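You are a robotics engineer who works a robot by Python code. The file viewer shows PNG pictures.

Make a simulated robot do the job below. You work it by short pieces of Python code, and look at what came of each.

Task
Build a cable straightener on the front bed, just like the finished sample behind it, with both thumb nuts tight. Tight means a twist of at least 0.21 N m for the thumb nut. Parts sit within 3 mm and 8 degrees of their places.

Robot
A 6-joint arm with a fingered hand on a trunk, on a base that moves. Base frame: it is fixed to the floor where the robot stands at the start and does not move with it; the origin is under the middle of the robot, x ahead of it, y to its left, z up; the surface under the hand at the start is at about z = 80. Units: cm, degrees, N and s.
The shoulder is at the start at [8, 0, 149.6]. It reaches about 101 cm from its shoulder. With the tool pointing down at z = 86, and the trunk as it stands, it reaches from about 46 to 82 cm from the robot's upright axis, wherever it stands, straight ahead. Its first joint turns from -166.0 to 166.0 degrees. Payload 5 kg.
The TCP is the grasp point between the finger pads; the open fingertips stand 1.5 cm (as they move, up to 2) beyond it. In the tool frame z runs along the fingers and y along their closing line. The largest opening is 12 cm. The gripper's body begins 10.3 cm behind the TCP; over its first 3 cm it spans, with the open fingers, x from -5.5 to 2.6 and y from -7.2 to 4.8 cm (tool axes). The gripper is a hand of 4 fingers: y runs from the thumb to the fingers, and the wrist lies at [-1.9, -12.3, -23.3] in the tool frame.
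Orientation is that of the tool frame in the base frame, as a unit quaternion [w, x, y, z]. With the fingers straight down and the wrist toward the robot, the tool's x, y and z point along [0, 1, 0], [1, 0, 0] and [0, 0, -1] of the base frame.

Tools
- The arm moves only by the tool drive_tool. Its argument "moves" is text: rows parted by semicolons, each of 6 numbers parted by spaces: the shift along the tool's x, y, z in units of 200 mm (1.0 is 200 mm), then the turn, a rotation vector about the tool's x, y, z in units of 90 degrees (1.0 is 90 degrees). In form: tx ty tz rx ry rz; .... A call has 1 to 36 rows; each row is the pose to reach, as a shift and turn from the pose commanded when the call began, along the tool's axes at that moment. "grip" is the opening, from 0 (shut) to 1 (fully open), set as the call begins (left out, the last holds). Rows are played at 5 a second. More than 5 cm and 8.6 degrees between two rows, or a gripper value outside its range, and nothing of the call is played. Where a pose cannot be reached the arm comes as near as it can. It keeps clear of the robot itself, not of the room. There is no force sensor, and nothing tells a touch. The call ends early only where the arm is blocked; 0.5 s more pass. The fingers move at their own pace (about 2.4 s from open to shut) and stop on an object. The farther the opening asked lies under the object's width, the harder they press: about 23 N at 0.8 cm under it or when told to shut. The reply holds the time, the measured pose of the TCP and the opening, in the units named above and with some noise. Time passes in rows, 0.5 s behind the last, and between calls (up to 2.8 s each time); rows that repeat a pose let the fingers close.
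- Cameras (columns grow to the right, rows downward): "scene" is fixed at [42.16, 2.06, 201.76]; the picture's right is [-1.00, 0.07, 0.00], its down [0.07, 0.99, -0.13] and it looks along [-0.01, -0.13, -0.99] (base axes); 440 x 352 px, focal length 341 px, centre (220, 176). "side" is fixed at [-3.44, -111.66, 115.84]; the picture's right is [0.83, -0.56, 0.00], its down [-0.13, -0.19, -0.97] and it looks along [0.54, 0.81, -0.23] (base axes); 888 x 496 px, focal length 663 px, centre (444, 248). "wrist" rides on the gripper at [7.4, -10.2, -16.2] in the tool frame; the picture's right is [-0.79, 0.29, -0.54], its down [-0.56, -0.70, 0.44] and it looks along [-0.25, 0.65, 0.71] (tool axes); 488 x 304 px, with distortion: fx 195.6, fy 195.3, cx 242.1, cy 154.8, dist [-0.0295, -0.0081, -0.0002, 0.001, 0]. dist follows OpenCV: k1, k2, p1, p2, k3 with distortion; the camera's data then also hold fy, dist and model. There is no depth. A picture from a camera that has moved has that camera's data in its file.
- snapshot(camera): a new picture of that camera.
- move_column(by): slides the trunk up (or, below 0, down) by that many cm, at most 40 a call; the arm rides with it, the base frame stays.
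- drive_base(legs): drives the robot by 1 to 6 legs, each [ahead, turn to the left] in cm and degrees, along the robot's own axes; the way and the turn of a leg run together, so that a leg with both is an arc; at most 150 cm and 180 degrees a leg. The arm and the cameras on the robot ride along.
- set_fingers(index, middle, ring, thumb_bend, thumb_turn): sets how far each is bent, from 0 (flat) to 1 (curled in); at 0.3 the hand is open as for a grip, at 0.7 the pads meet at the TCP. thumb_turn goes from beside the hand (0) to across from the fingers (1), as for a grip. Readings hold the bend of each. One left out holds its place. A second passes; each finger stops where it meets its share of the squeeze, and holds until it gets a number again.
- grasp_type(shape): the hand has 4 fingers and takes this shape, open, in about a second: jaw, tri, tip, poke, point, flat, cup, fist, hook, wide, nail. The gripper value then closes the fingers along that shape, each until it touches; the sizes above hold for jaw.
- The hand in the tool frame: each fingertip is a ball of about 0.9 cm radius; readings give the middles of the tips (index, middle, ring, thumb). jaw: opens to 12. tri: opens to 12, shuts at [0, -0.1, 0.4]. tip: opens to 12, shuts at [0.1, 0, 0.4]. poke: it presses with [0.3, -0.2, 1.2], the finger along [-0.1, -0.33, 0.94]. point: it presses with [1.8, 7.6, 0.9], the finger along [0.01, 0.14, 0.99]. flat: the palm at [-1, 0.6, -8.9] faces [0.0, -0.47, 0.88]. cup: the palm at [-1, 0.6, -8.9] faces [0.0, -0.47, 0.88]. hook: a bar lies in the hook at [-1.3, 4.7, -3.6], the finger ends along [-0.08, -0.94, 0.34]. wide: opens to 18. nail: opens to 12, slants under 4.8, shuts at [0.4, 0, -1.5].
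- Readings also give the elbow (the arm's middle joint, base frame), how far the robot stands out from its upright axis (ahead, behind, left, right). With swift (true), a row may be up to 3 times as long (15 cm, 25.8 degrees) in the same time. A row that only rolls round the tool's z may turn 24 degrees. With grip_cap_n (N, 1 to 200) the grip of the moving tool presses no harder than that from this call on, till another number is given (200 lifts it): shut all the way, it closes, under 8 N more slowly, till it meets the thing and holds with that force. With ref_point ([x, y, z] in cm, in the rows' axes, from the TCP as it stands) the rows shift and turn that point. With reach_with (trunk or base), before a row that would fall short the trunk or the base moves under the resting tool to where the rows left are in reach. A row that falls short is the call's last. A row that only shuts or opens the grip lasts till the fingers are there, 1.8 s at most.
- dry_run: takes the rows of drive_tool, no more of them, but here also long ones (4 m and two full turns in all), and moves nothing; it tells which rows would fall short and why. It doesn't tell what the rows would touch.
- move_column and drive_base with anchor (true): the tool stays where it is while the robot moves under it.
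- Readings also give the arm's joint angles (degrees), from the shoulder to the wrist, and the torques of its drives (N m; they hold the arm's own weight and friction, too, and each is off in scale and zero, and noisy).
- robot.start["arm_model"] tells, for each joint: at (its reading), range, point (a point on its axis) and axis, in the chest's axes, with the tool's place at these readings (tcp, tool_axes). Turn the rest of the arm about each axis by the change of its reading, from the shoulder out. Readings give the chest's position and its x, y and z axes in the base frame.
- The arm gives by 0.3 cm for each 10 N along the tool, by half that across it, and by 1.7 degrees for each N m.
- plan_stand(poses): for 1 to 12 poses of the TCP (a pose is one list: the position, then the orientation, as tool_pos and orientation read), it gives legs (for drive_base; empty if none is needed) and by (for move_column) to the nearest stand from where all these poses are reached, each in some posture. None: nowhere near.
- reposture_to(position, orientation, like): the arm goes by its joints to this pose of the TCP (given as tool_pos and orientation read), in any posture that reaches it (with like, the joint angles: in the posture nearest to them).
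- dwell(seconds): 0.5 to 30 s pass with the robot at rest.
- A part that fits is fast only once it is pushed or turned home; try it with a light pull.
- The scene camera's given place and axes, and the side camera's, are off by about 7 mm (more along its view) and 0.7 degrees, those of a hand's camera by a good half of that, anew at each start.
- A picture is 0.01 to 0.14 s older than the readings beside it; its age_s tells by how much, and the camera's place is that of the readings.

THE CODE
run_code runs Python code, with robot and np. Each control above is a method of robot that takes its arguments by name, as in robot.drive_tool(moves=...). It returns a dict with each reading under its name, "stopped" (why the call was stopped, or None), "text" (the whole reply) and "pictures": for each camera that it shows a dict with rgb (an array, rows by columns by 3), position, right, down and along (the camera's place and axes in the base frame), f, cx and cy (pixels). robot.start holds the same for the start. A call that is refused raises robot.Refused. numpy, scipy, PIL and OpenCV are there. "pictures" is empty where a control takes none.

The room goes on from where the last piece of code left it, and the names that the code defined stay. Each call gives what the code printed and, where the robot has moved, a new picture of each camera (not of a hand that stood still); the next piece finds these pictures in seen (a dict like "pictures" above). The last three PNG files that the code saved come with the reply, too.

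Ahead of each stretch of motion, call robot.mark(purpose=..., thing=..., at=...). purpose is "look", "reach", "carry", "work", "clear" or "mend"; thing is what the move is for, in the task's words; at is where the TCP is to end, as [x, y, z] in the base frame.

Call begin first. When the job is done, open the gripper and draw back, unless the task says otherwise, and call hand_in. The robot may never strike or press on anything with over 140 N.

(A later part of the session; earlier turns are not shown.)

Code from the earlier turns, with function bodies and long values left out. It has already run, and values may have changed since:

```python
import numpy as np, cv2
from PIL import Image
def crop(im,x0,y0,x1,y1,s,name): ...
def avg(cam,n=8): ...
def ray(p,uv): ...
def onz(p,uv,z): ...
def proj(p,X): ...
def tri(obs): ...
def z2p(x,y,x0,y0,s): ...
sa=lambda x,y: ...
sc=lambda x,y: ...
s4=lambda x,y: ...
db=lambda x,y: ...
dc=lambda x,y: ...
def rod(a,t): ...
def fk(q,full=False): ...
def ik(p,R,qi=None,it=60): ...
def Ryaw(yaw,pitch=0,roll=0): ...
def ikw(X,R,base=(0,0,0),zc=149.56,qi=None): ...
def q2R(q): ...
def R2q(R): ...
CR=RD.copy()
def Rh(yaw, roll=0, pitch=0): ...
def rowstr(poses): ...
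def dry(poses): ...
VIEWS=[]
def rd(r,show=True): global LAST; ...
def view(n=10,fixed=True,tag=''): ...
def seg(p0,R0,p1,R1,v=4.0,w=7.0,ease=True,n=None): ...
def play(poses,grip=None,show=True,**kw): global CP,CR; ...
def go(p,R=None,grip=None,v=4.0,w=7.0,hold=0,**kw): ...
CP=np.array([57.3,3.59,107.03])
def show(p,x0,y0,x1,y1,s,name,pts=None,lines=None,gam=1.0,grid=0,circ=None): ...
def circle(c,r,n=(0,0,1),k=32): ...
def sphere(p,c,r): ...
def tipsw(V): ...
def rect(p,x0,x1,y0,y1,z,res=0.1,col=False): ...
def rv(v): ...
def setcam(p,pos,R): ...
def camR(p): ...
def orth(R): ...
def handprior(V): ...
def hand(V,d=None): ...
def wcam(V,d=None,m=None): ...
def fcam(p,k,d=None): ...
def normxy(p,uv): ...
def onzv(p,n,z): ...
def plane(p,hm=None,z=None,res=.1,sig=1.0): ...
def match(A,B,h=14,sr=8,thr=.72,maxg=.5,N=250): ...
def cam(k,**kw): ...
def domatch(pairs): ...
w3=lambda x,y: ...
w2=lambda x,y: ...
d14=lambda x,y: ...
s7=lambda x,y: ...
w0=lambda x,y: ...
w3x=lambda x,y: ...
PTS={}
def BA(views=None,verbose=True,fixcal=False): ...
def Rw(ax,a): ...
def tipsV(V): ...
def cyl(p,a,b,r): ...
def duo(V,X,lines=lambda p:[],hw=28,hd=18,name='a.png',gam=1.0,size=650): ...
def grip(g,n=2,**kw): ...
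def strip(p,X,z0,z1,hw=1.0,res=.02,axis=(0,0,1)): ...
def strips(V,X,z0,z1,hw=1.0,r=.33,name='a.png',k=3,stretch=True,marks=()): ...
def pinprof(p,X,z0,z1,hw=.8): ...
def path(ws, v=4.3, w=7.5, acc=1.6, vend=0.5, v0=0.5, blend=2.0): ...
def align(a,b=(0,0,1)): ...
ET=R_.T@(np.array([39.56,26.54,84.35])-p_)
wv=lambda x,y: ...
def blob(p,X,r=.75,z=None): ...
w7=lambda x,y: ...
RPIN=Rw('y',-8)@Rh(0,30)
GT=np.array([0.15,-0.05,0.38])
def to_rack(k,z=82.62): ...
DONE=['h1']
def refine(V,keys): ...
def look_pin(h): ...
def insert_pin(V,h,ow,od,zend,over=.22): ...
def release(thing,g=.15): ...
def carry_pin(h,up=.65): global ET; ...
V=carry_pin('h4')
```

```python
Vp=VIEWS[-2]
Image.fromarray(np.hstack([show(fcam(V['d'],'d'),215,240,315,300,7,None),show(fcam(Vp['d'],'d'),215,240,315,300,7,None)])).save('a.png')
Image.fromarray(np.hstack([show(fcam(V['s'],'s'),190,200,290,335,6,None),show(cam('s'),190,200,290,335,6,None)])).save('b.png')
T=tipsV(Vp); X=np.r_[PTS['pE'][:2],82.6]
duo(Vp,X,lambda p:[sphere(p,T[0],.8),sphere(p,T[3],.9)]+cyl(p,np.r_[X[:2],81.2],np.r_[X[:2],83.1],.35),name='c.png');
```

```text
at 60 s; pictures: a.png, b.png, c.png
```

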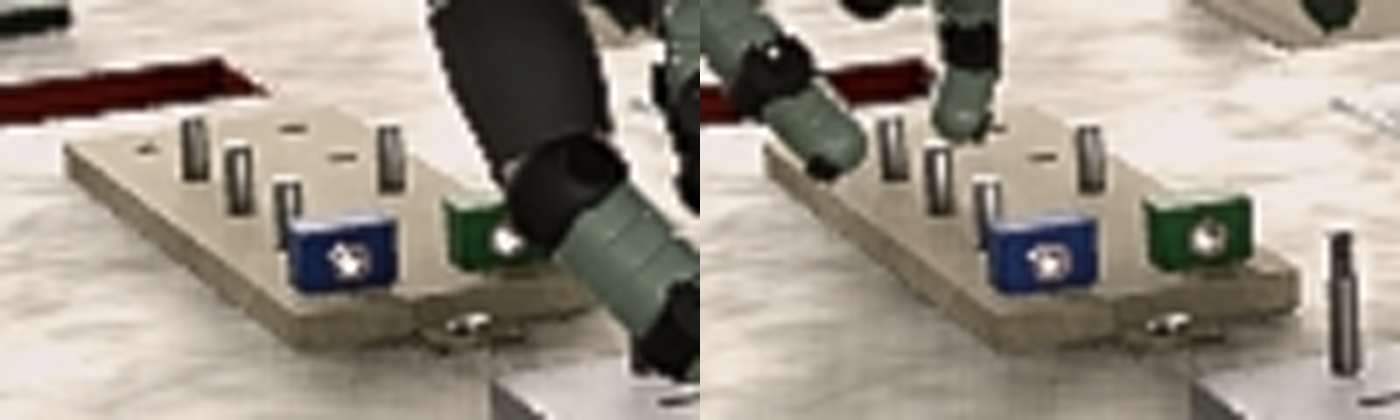

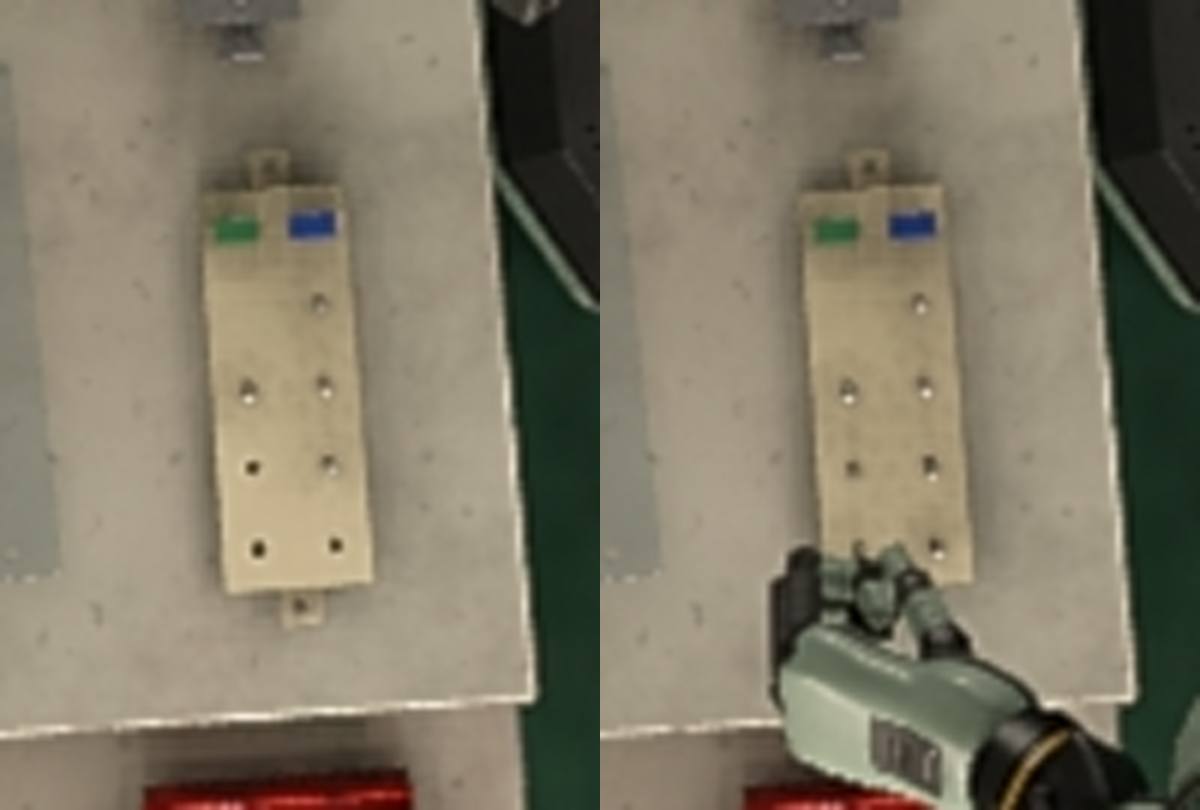

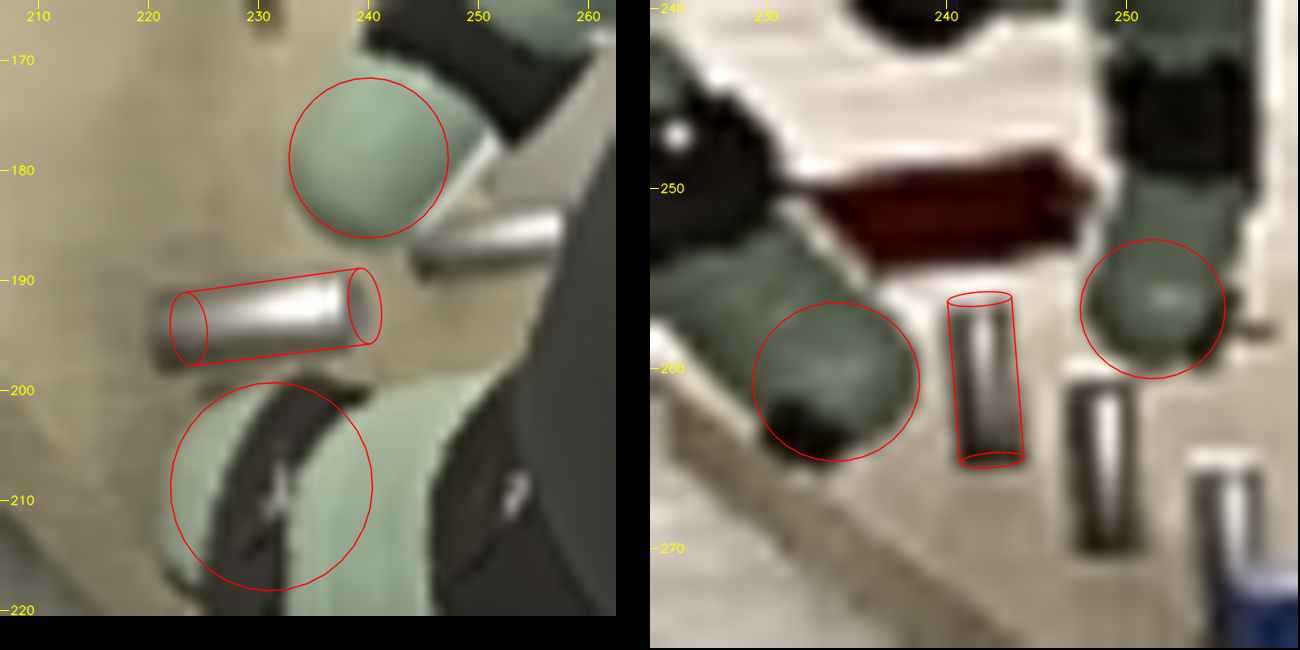

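```python
GZ=82.42
def to_rack(k,purpose='reach',g_=None):
    g=np.r_[PTS[k][:2]+[-.04,.02],GZ]-RPIN@GT
    robot.mark(purpose=purpose,thing='axle pin in the rack',at=g.round(1).tolist())
    ps=path([([CP[0],CP[1],88.3],RPIN),([g[0],g[1],88.3],RPIN),(g,RPIN)],blend=2.8)
    play(ps,g_); V=view(tag='at '+k); T=tipsV(V); X=np.r_[PTS[k][:2],82.6]
    duo(V,X,lambda p:[sphere(p,T[0],.8),sphere(p,T[3],.9)]+cyl(p,np.r_[X[:2],81.2],np.r_[X[:2],83.05],.35),size=450,name='g.png')
    return V
def gap(): 
    t=np.array(LAST['fingertips']); return np.linalg.norm(t[0]-t[3])
def carry_pin(h,up=.65):
    global ET
    grip(0,1,grip_cap_n=12)
    ET=GT+CR.T@[0,0,-(GZ-80.40)]
    t=PTS[h]+[-.13,-0.06,up-.04]-RPIN@ET
    robot.mark(purpose='carry',thing='axle pin to its hole in the bed',at=(t-[0,0,up+.8]).round(1).tolist())
    play([(CP+[0,0,z],CR) for z in (.2,.6,1.2,2.0)])
    if gap()<1.75: print('LOST',gap()); return view(tag='lost')
    zc=89.1
    play(path([([CP[0],CP[1],zc],RPIN),([t[0],t[1],zc],RPIN),(t,RPIN)],blend=2.8,v0=1.0)); return look_pin(h)
V=to_rack('pE','mend',0.15)
V=carry_pin('h4')
```

```text
t 63.2 stop None pos [35.38 22.15 82.89] err [0.08 0.05 0.06] rot err [-0.16 -0.14 -0.01] open 1.83 tips [[0.21, 1.75, 0.53], [-1.16, -0.47, -5.48], [-3.25, -0.81, -6.48], [0.01, -1.9, 0.37]]
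t 65.3 stop None pos [35.37 22.02 82.85] err [ 0.07 -0.08  0.02] rot err [ 0.03  0.31 -0.2 ] open 0.66 tips [[0.24, 0.54, 0.37], [-1.11, -0.43, -6.56], [-3.29, -0.69, -7.4], [-0.14, -1.76, 0.38]]
t 66.6 stop None pos [35.3  22.03 84.88] err [ 0.   -0.07  0.05] rot err [-0.16  0.01 -0.05] open 0.46 tips [[0.31, 0.64, 0.55], [-1.11, -0.25, -6.89], [-3.3, -0.5, -7.75], [-0.03, -1.58, 0.27]]
t 70.1 stop None pos [ 36.75 -18.45  84.64] err [ 0.01  0.02 -0.04] rot err [-0.16  0.01 -0.05] open 0.51 tips [[0.32, 0.67, 0.38], [-1.11, -0.25, -6.89], [-3.34, -0.56, -7.81], [-0.02, -1.6, 0.36]]
refined on ['h5', 'h6', 'h7'] [ 0.01 -0.02  0.05 -0.   -0.   -0.01] hand-cmd [ 0.04 -0.06  0.06]
[array([-0.77, -0.64,  0.  ]), array([ 0.92, -0.39,  0.  ])]
82.5 [0.03 0.18] [-0.24  0.71]
82.85 [-0.2   0.62] [-0.24  0.71]
83.15 [0.24 0.73] [-0.05  0.25]
at 70 s; pictures: scene, wrist, side, g.png, a.png
```

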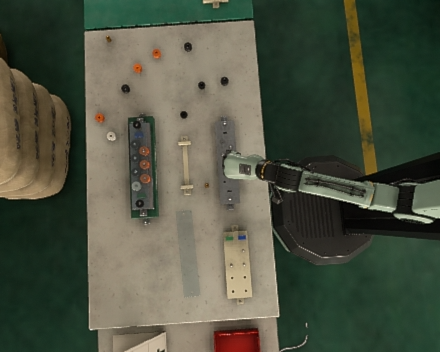

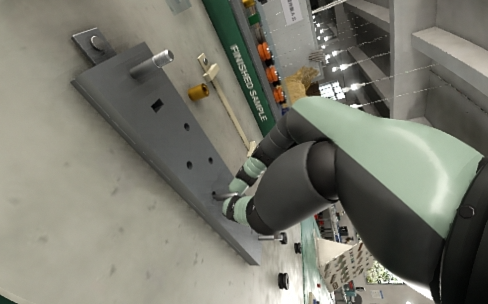

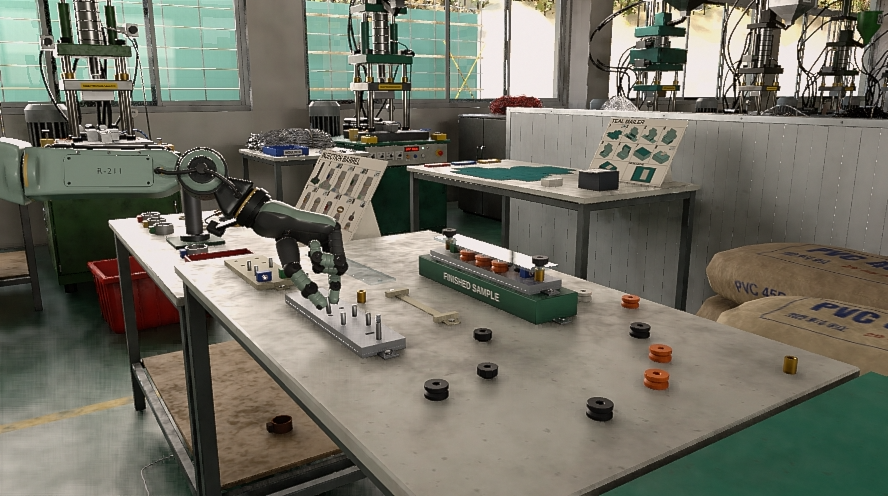

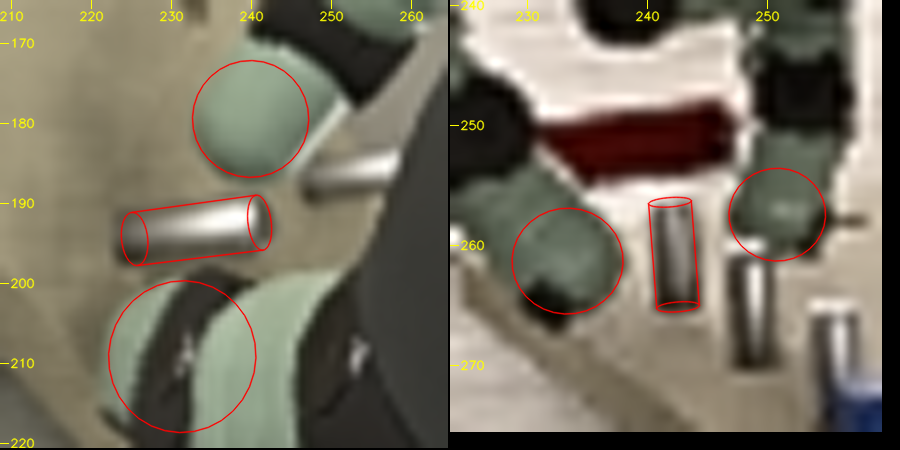

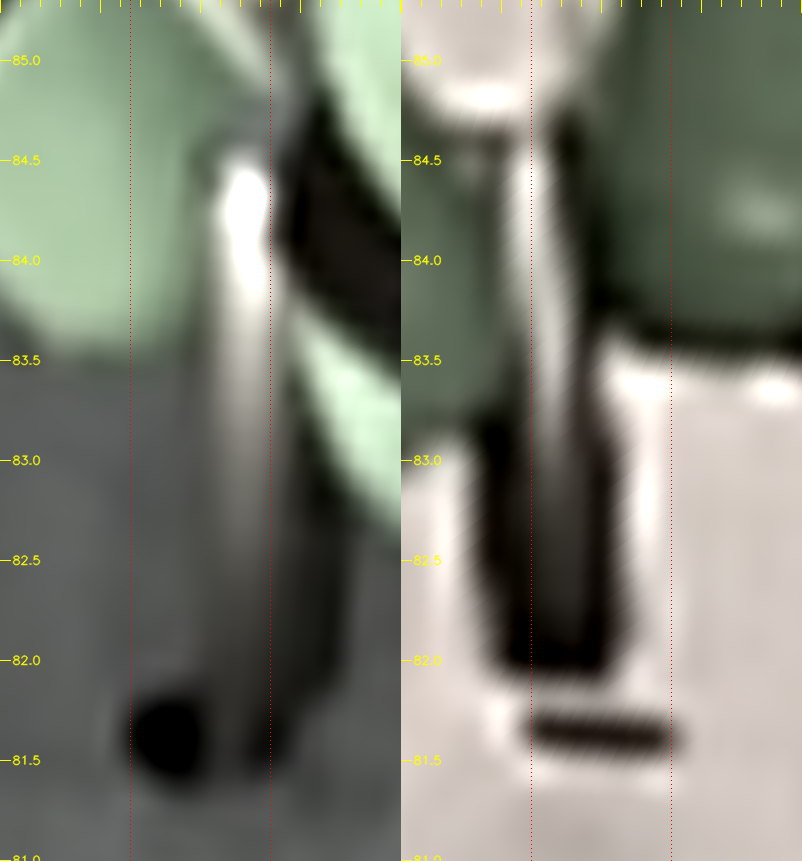

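```python
def realign(V,h,ow,od,zend,sw=0,sd=0,znew=None):
    n=np.array(V['ns'])[:,:2]; d=np.linalg.solve(n,[ow,od]); a=np.r_[np.linalg.solve(n,[sw,sd]),1]
    E=np.r_[PTS[h][:2]+d,zend]; A=align(a); En=np.r_[PTS[h][:2],zend if znew is None else znew]
    p=En+A@(CP-E); print('shift',-d,'tilt',np.degrees(a[:2])); go(p,A@CR,v=.6,w=4)
realign(V,'h4',.34,-.23,82.1,0.0,-.08)
V=look_pin('h4')
```

```text
shift [0.32 0.15] tilt [-3.29  3.97]
t 70.8 stop None pos [ 37.13 -18.57  84.62] err [-0.07 -0.08 -0.05] rot err [ 0.22 -0.05  0.05] open 0.53 tips [[0.32, 0.67, 0.38], [-1.11, -0.25, -6.89], [-3.33, -0.46, -7.66], [-0.02, -1.6, 0.36]]
refined on ['h5', 'h6', 'h7'] [ 0.01  0.01  0.02  0.   -0.01 -0.03] hand-cmd [-0.01 -0.02  0.01]
[array([-0.78, -0.63,  0.  ]), array([ 0.92, -0.39,  0.  ])]
82.49 [0.18 0.43] [0.  0.7]
82.84 [0.19 0.44] [-0.02  0.72]
83.14 [0.14 0.34] [-0.02  0.61]
at 71 s; pictures: scene, wrist, side, a.png
```

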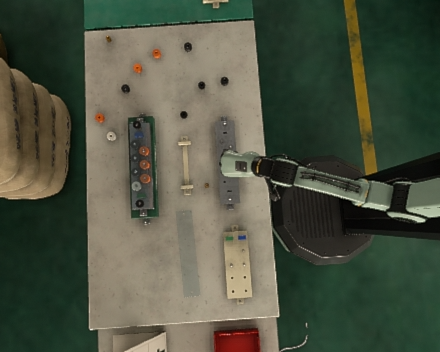

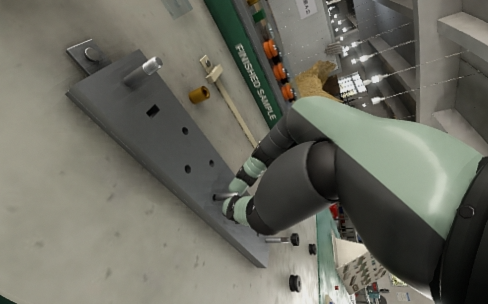

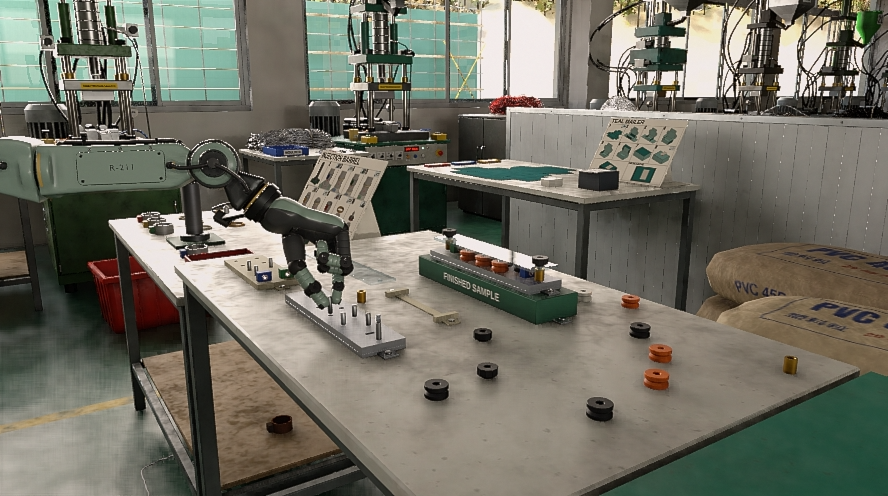

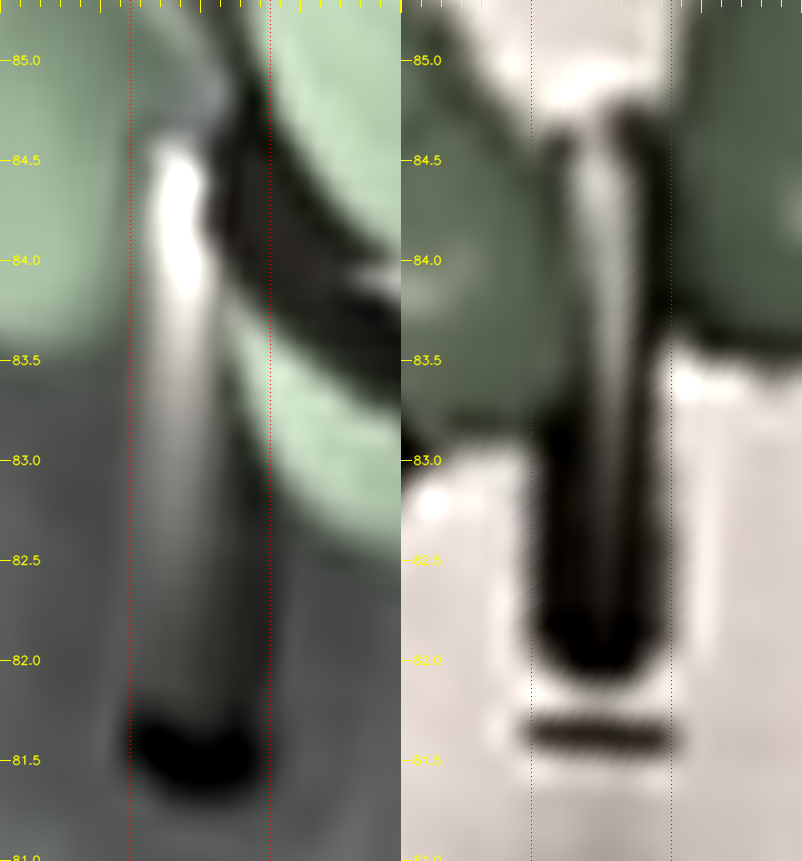

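```python
V=insert_pin(V,'h4',.02,0,82.04,.17)
```

```text
corr [0.01 0.02] down 1.390000000000013
t 72.2 stop None pos [ 37.44 -18.5   83.28] err [ 0.23 -0.03  0.  ] rot err [-0.04 -0.15 -0.02] open 0.53 tips [[0.32, 0.67, 0.38], [-1.11, -0.25, -6.89], [-3.33, -0.46, -7.66], [0.05, -1.65, 0.36]]
force ~ 1.093023255813955
at 72 s; pictures: scene, wrist, side, a.png
```

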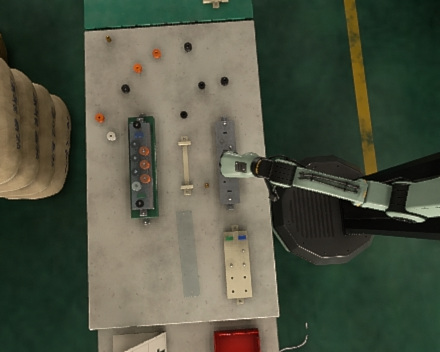

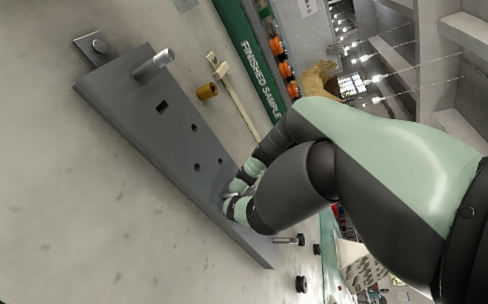

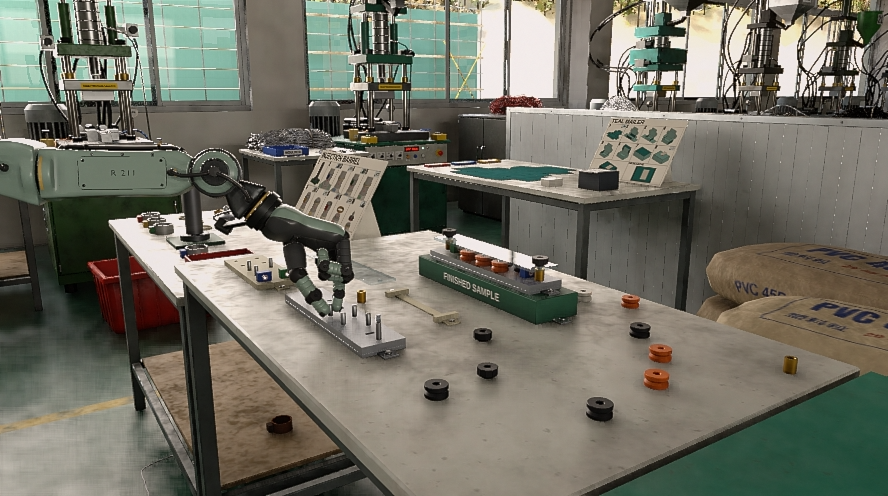

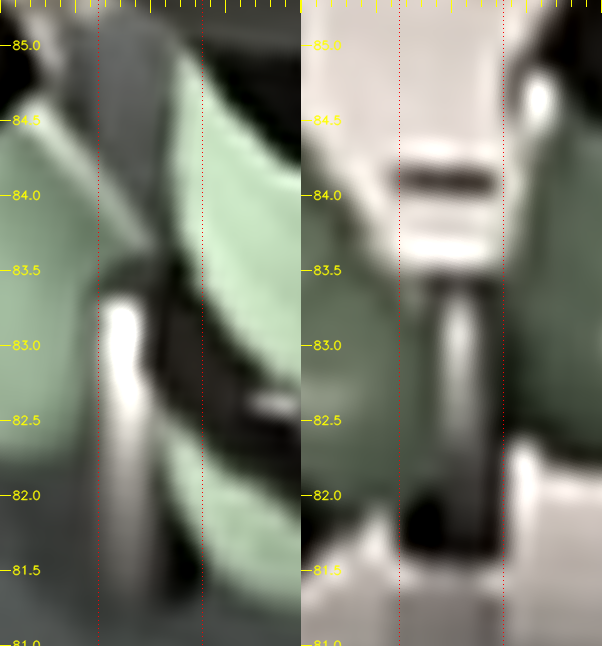

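```python
GZ=82.53
DONE.append('h4'); release('axle pin'); V=to_rack('pB'); V=carry_pin('h5')
```

```text
t 73.7 stop None pos [ 37.34 -18.49  83.26] err [ 0.13 -0.02 -0.02] rot err [ 0.28 -0.15 -0.01] open 2.14 tips [[0.17, 1.79, 0.47], [-1.07, -0.51, -5.77], [-3.32, -0.74, -6.57], [-0.01, -2.21, 0.24]]
t 77.1 stop None pos [39.7  17.66 82.97] err [ 0.02 -0.03  0.03] rot err [-0.15  0.17 -0.1 ] open 1.96 tips [[0.17, 1.79, 0.47], [-1.09, -0.49, -5.52], [-3.32, -0.74, -6.57], [0.0, -1.84, 0.42]]
t 78.6 stop None pos [39.7  17.62 82.96] err [ 0.02 -0.07  0.02] rot err [ 0.02  0.19 -0.01] open 0.21 tips [[0.29, 0.94, 0.51], [-1.13, -0.46, -6.15], [-3.24, -0.81, -7.17], [0.03, -1.08, 0.27]]
t 79.8 stop None pos [39.7  17.63 84.97] err [ 0.02 -0.06  0.03] rot err [0.17 0.19 0.01] open 0.14 tips [[0.29, 0.94, 0.51], [-1.13, -0.35, -6.99], [-3.23, -0.45, -7.8], [-0.09, -1.08, 0.26]]
t 82.9 stop None pos [ 39.9  -16.18  84.78] err [ 0.17 -0.11 -0.  ] rot err [0.17 0.19 0.01] open 0.19 tips [[0.29, 0.94, 0.51], [-1.13, -0.35, -6.99], [-3.23, -0.45, -7.8], [0.05, -1.04, 0.3]]
refined on ['h6', 'h7'] [ 0.02 -0.02  0.06  0.    0.01  0.01] hand-cmd [ 0.09 -0.08  0.07]
[array([-0.77, -0.64,  0.  ]), array([ 0.91, -0.41,  0.  ])]
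82.49 [0.05 0.79] [0.03 0.75]
82.84 [0.21 0.48] [0.04 0.77]
83.14 [0.01 0.82] [0.06 0.78]
at 83 s; pictures: scene, wrist, side, g.png, a.png
```

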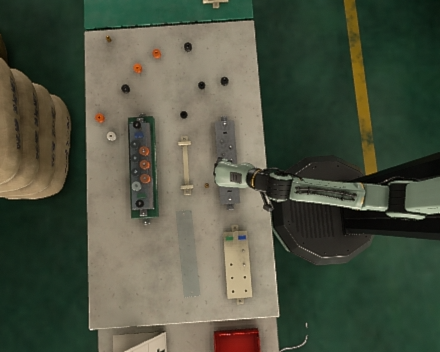

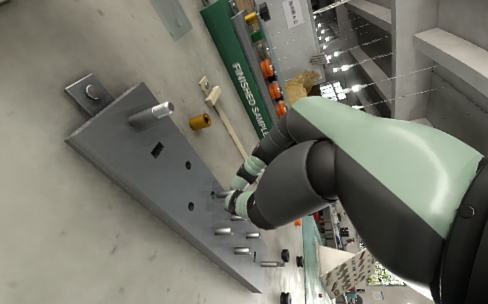

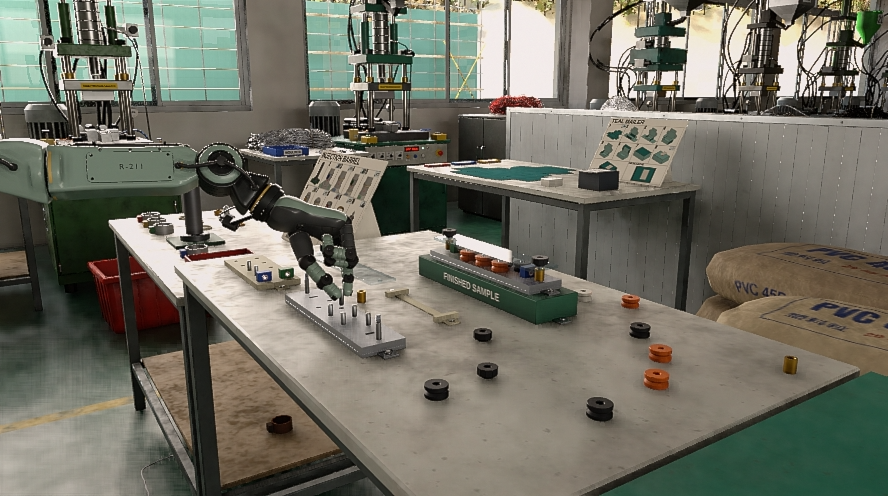

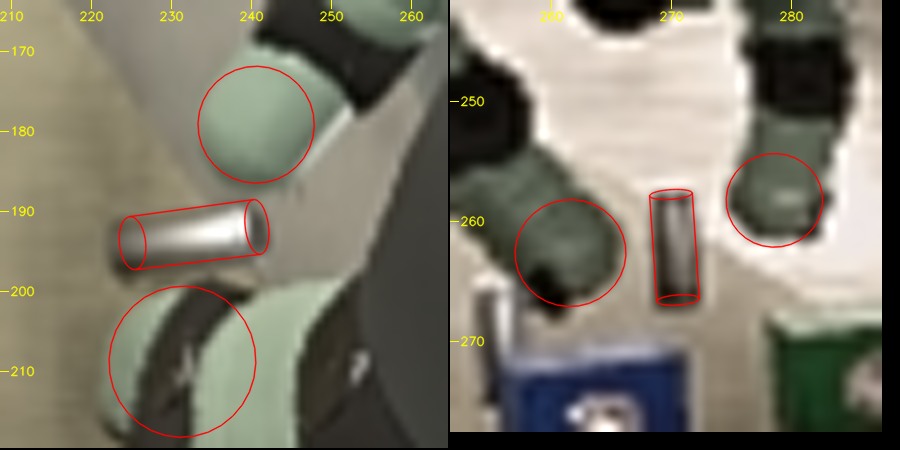

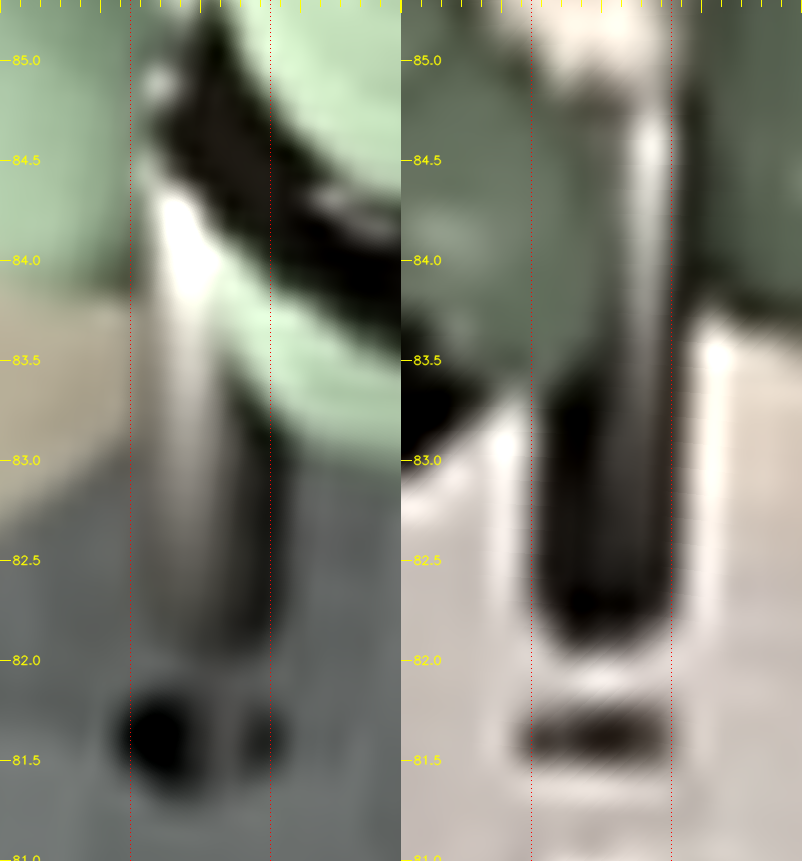

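```python
V=insert_pin(V,'h5',.05,.05,82.19,.2)
```

```text
corr [-0.01  0.09] down 1.5700000000000045
t 84.4 stop None pos [ 39.83 -16.14  83.32] err [ 0.11 -0.16  0.11] rot err [-0.06  0.11  0.01] open 0.19 tips [[0.29, 0.94, 0.51], [-1.13, -0.35, -6.99], [-3.23, -0.45, -7.8], [0.05, -1.04, 0.3]]
force ~ 1.6046511627907007
at 84 s; pictures: scene, wrist, side, a.png
```

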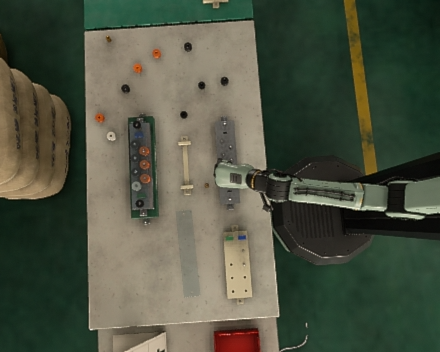

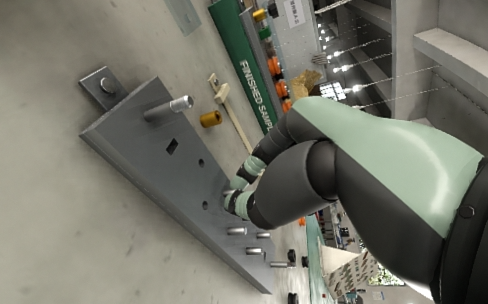

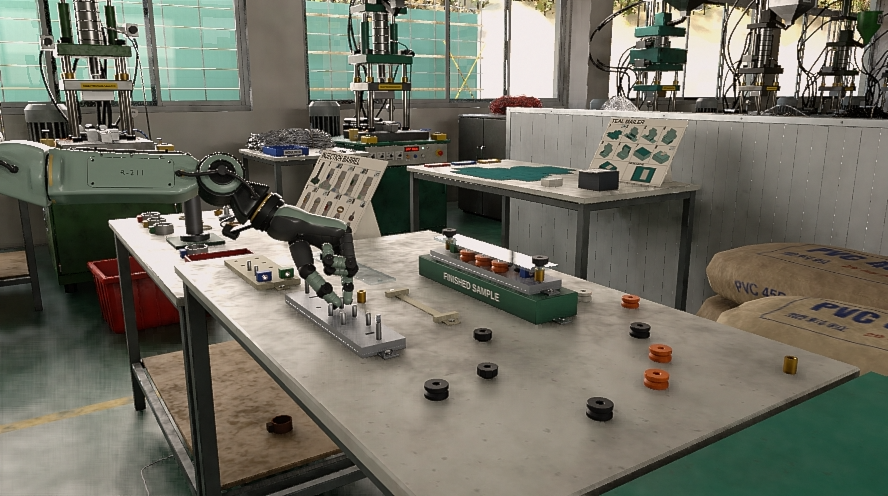

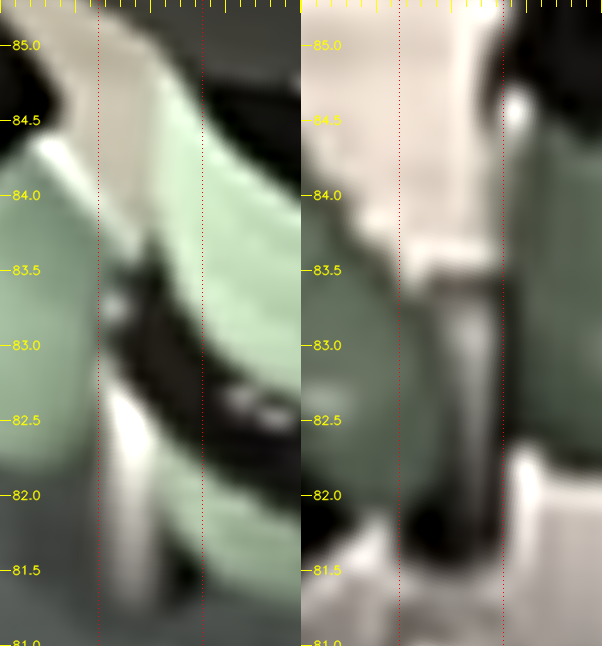

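```python
DONE.append('h5'); release('axle pin'); V=to_rack('pC'); V=carry_pin('h6')
```

```text
t 85.9 stop None pos [ 39.83 -15.97  83.42] err [0.11 0.01 0.21] rot err [0.09 0.11 0.02] open 2.23 tips [[0.1, 1.89, 0.45], [-1.05, -0.53, -5.88], [-3.34, -0.9, -6.71], [-0.1, -2.15, 0.34]]
t 89.3 stop None pos [35.37 17.75 82.95] err [0.09 0.02 0.01] rot err [-0.08  0.09 -0.07] open 1.93 tips [[0.1, 1.81, 0.5], [-1.22, -0.35, -5.56], [-3.27, -0.76, -6.5], [-0.04, -1.85, 0.37]]
t 91.0 stop None pos [35.41 17.76 82.95] err [0.13 0.03 0.01] rot err [ 0.02  0.19 -0.01] open 0.48 tips [[0.3, 0.67, 0.52], [-1.19, -0.38, -6.31], [-3.24, -0.8, -7.23], [-0.06, -1.49, 0.26]]
t 92.2 stop None pos [35.37 17.65 84.99] err [ 0.09 -0.08  0.05] rot err [ 0.02  0.19 -0.01] open 0.37 tips [[0.34, 0.63, 0.47], [-1.2, -0.28, -6.89], [-3.33, -0.47, -7.72], [-0.07, -1.54, 0.29]]
t 95.1 stop None pos [ 36.79 -13.72  84.76] err [ 0.05 -0.05 -0.01] rot err [ 0.02  0.19 -0.01] open 0.25 tips [[0.34, 0.63, 0.47], [-1.23, -0.28, -6.97], [-3.33, -0.47, -7.72], [-0.02, -1.48, 0.33]]
refined on ['h7'] [ 0.01 -0.09  0.1  -0.   -0.02 -0.02] hand-cmd [ 0.03 -0.12  0.11]
[array([-0.77, -0.64,  0.  ]), array([ 0.93, -0.38,  0.  ])]
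82.49 [0.  0.7] [-0.15  0.74]
82.84 [0.01 0.59] [-0.15  0.73]
83.14 [0.13 0.34] [-0.18  0.71]
at 95 s; pictures: scene, wrist, side, g.png, a.png
```

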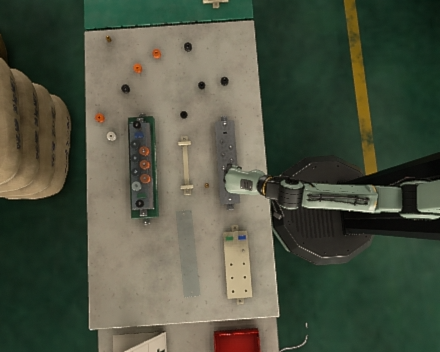

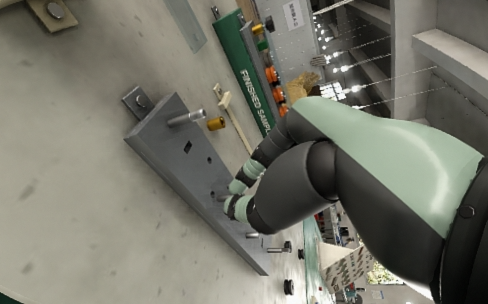

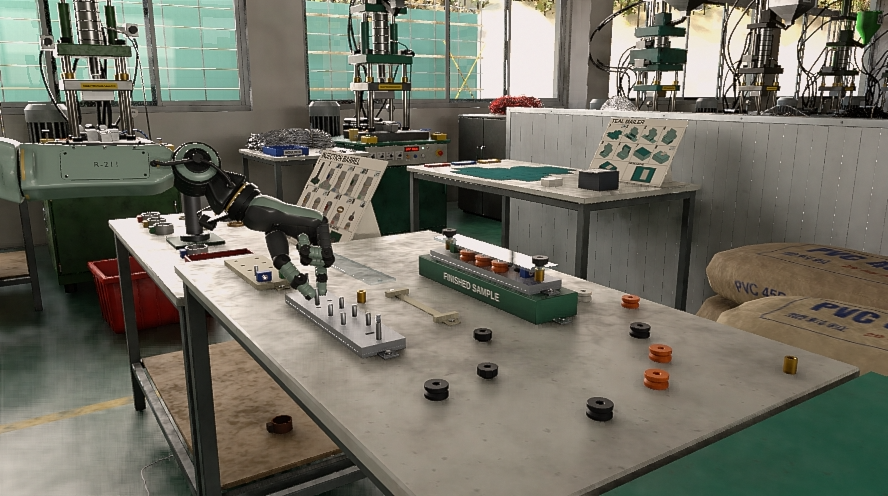

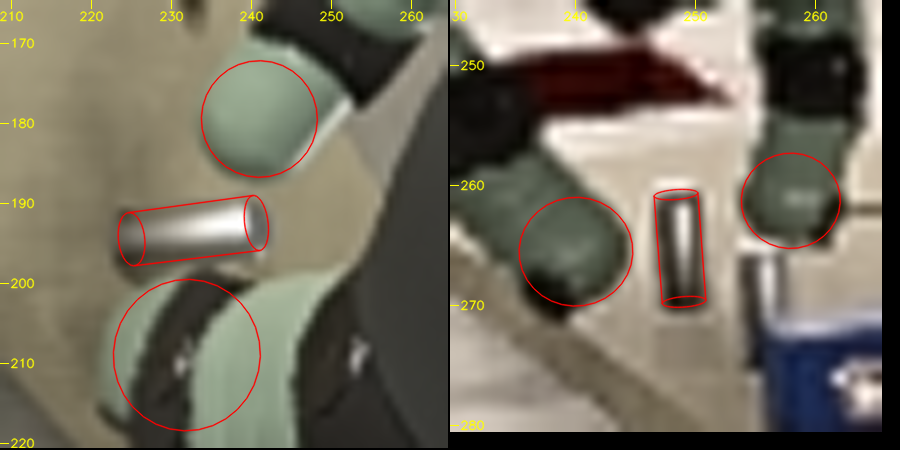

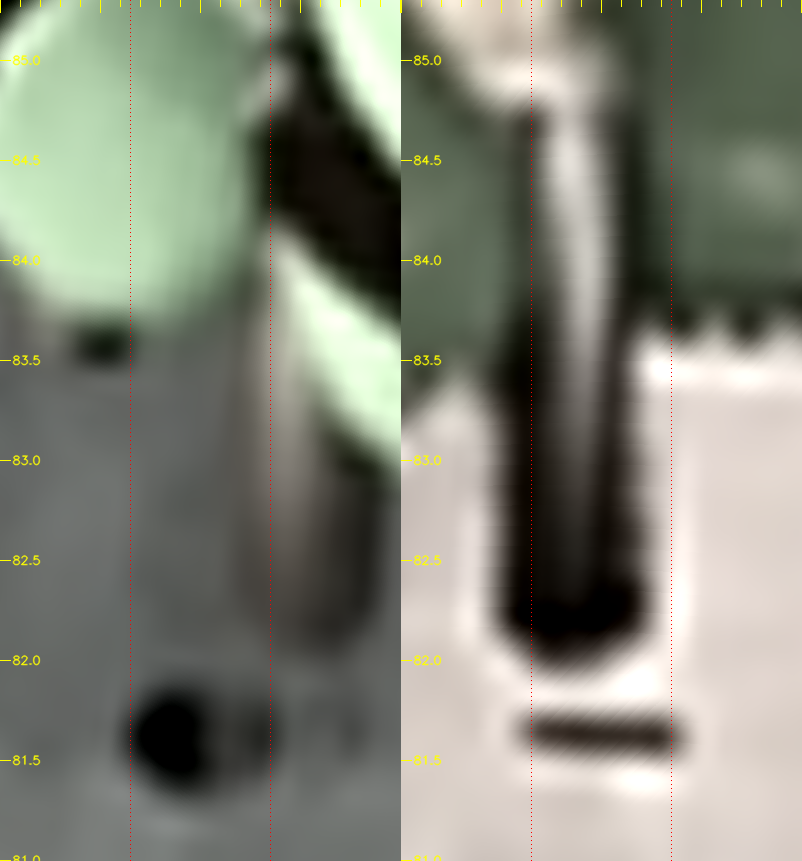

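```python
realign(V,'h6',.52,-.15,82.24,0.0,-.02,82.1)
V=look_pin('h6')
```

```text
shift [0.33 0.42] tilt [-0.83  1.  ]
t 95.9 stop None pos [ 37.13 -13.34  84.76] err [ 0.02 -0.04  0.12] rot err [-0.13  0.01 -0.03] open 0.25 tips [[0.34, 0.63, 0.47], [-1.23, -0.28, -6.97], [-3.33, -0.47, -7.72], [-0.02, -1.48, 0.33]]
refined on ['h7'] [ 0.04 -0.04  0.09  0.   -0.02 -0.01] hand-cmd [ 0.08 -0.04  0.1 ]
[array([-0.79, -0.61,  0.  ]), array([ 0.93, -0.38,  0.  ])]
82.35 [0.13 0.39] [0.07 0.72]
82.7 [0.15 0.36] [0.08 0.72]
83.0 [0.02 0.18] [0.07 0.78]
at 96 s; pictures: scene, wrist, side, a.png
```

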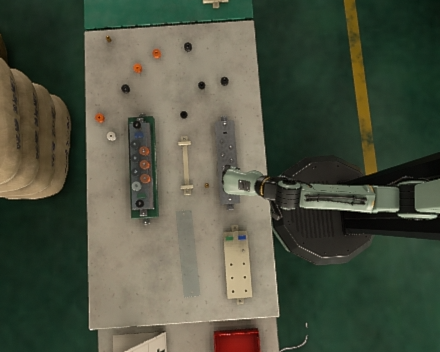

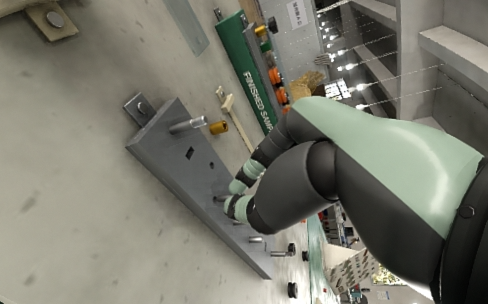

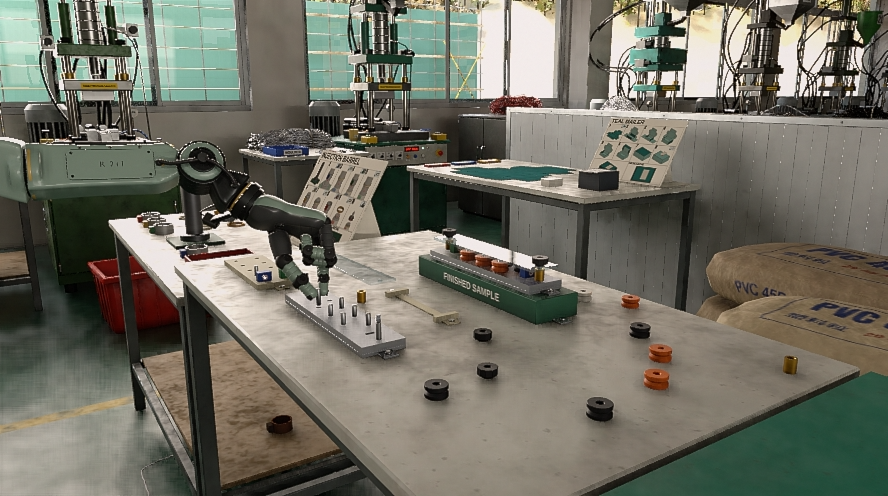

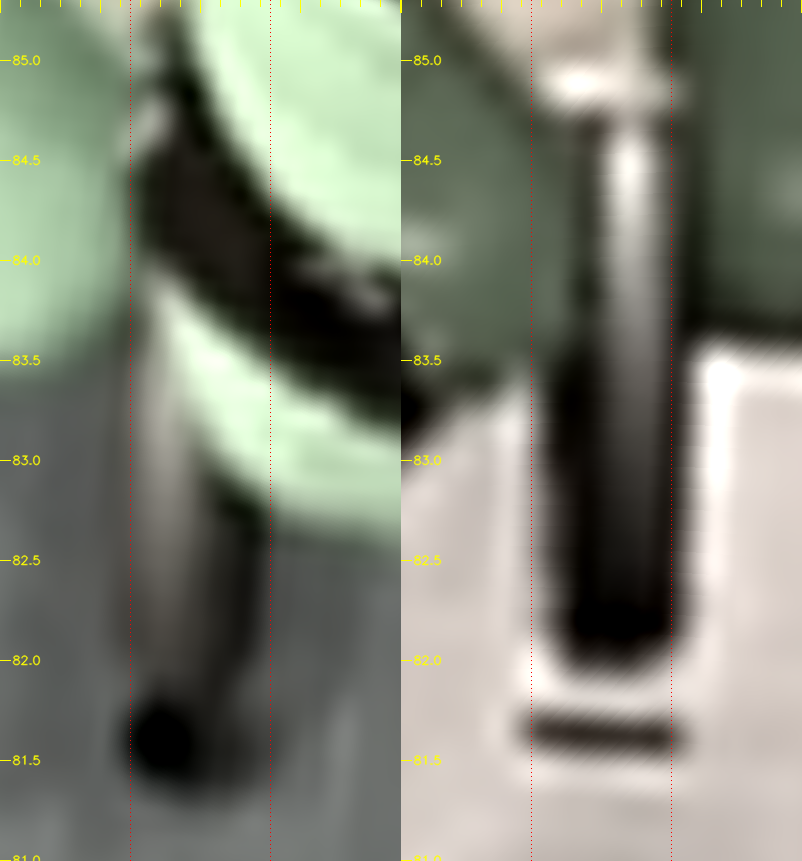

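```python
V=insert_pin(V,'h6',-.06,.07,82.1,.17)
```

```text
corr [-0.08 -0.  ] down 1.450000000000001
t 97.2 stop None pos [ 37.25 -13.34  83.29] err [ 0.22 -0.04  0.1 ] rot err [-0.13  0.01 -0.03] open 0.25 tips [[0.34, 0.63, 0.47], [-1.23, -0.28, -6.97], [-3.33, -0.47, -7.72], [-0.02, -1.48, 0.33]]
force ~ 5.441860465116279
at 97 s; pictures: scene, wrist, side, a.png
```

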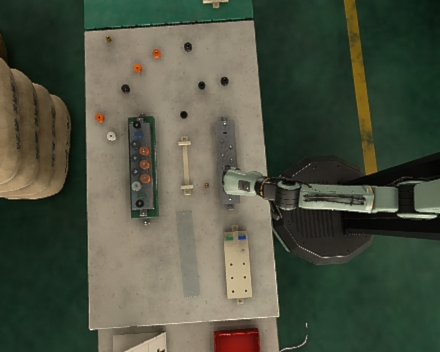

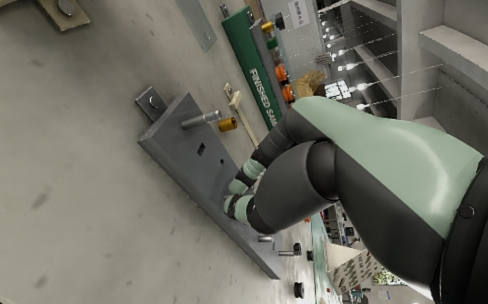

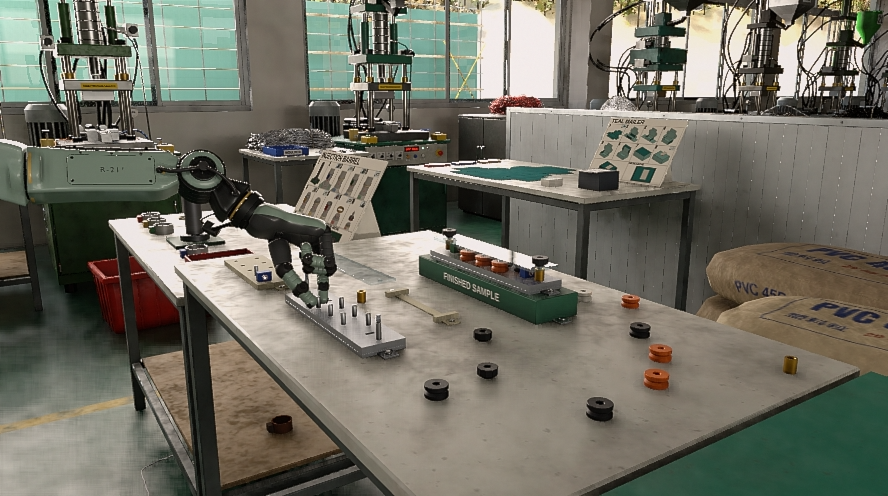

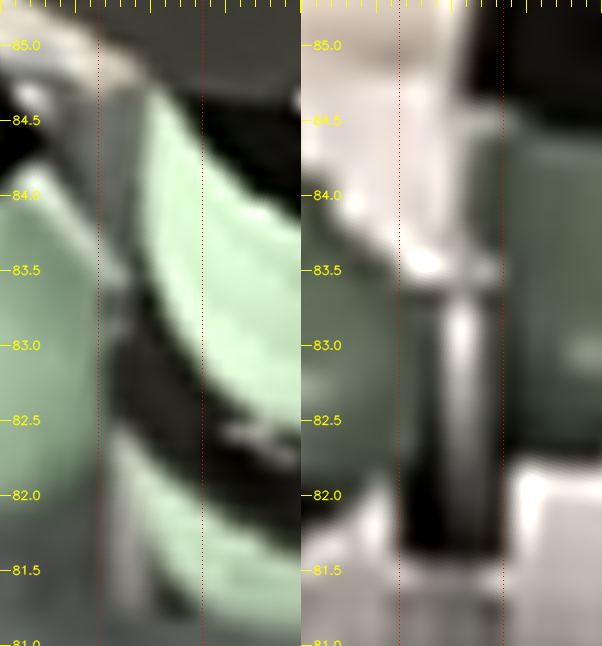

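```python
PTS['pA']=PTS['pA']+[-.03,-.08,0]
DONE.append('h6'); release('axle pin'); V=to_rack('pA'); V=carry_pin('h7')
```

```text
t 98.7 stop None pos [ 37.12 -13.43  83.23] err [ 0.09 -0.13  0.04] rot err [-0.13  0.16 -0.07] open 2.07 tips [[0.06, 1.86, 0.49], [-1.09, -0.31, -5.66], [-3.28, -0.92, -6.57], [0.05, -2.26, 0.42]]
t 101.7 stop None pos [35.34 13.09 82.98] err [ 0.08 -0.    0.04] rot err [-0.16  0.01 -0.05] open 1.78 tips [[0.08, 1.81, 0.53], [-1.12, -0.43, -5.53], [-3.24, -0.91, -6.58], [-0.1, -1.9, 0.33]]
t 103.2 stop None pos [35.33 13.04 82.99] err [ 0.07 -0.05  0.05] rot err [-0.08 -0.07 -0.03] open 0.28 tips [[0.29, 0.83, 0.48], [-1.15, -0.38, -6.34], [-3.33, -0.73, -7.21], [-0.08, -1.15, 0.34]]
t 104.4 stop None pos [35.22 12.98 85.04] err [-0.04 -0.11  0.1 ] rot err [-0.08 -0.07 -0.03] open 0.28 tips [[0.29, 0.83, 0.48], [-1.09, -0.23, -6.91], [-3.28, -0.54, -7.71], [-0.08, -1.15, 0.34]]
t 107.0 stop None pos [ 39.94 -11.26  84.75] err [ 0.18  0.02 -0.03] rot err [ 0.03 -0.01 -0.12] open 0.27 tips [[0.29, 0.83, 0.48], [-1.09, -0.23, -6.91], [-3.27, -0.54, -7.84], [-0.08, -1.15, 0.34]]
refined on [] [0. 0. 0. 0. 0. 0.] hand-cmd [ 0.06 -0.01 -0.03]
[array([-0.77, -0.64,  0.  ]), array([ 0.92, -0.39,  0.  ])]
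82.49 [0.13 0.76] [-0.12  0.76]
82.84 [0.02 0.96] [-0.13  0.8 ]
83.14 [0.05 0.74] [-0.13  0.78]
at 107 s; pictures: scene, wrist, side, g.png, a.png
```

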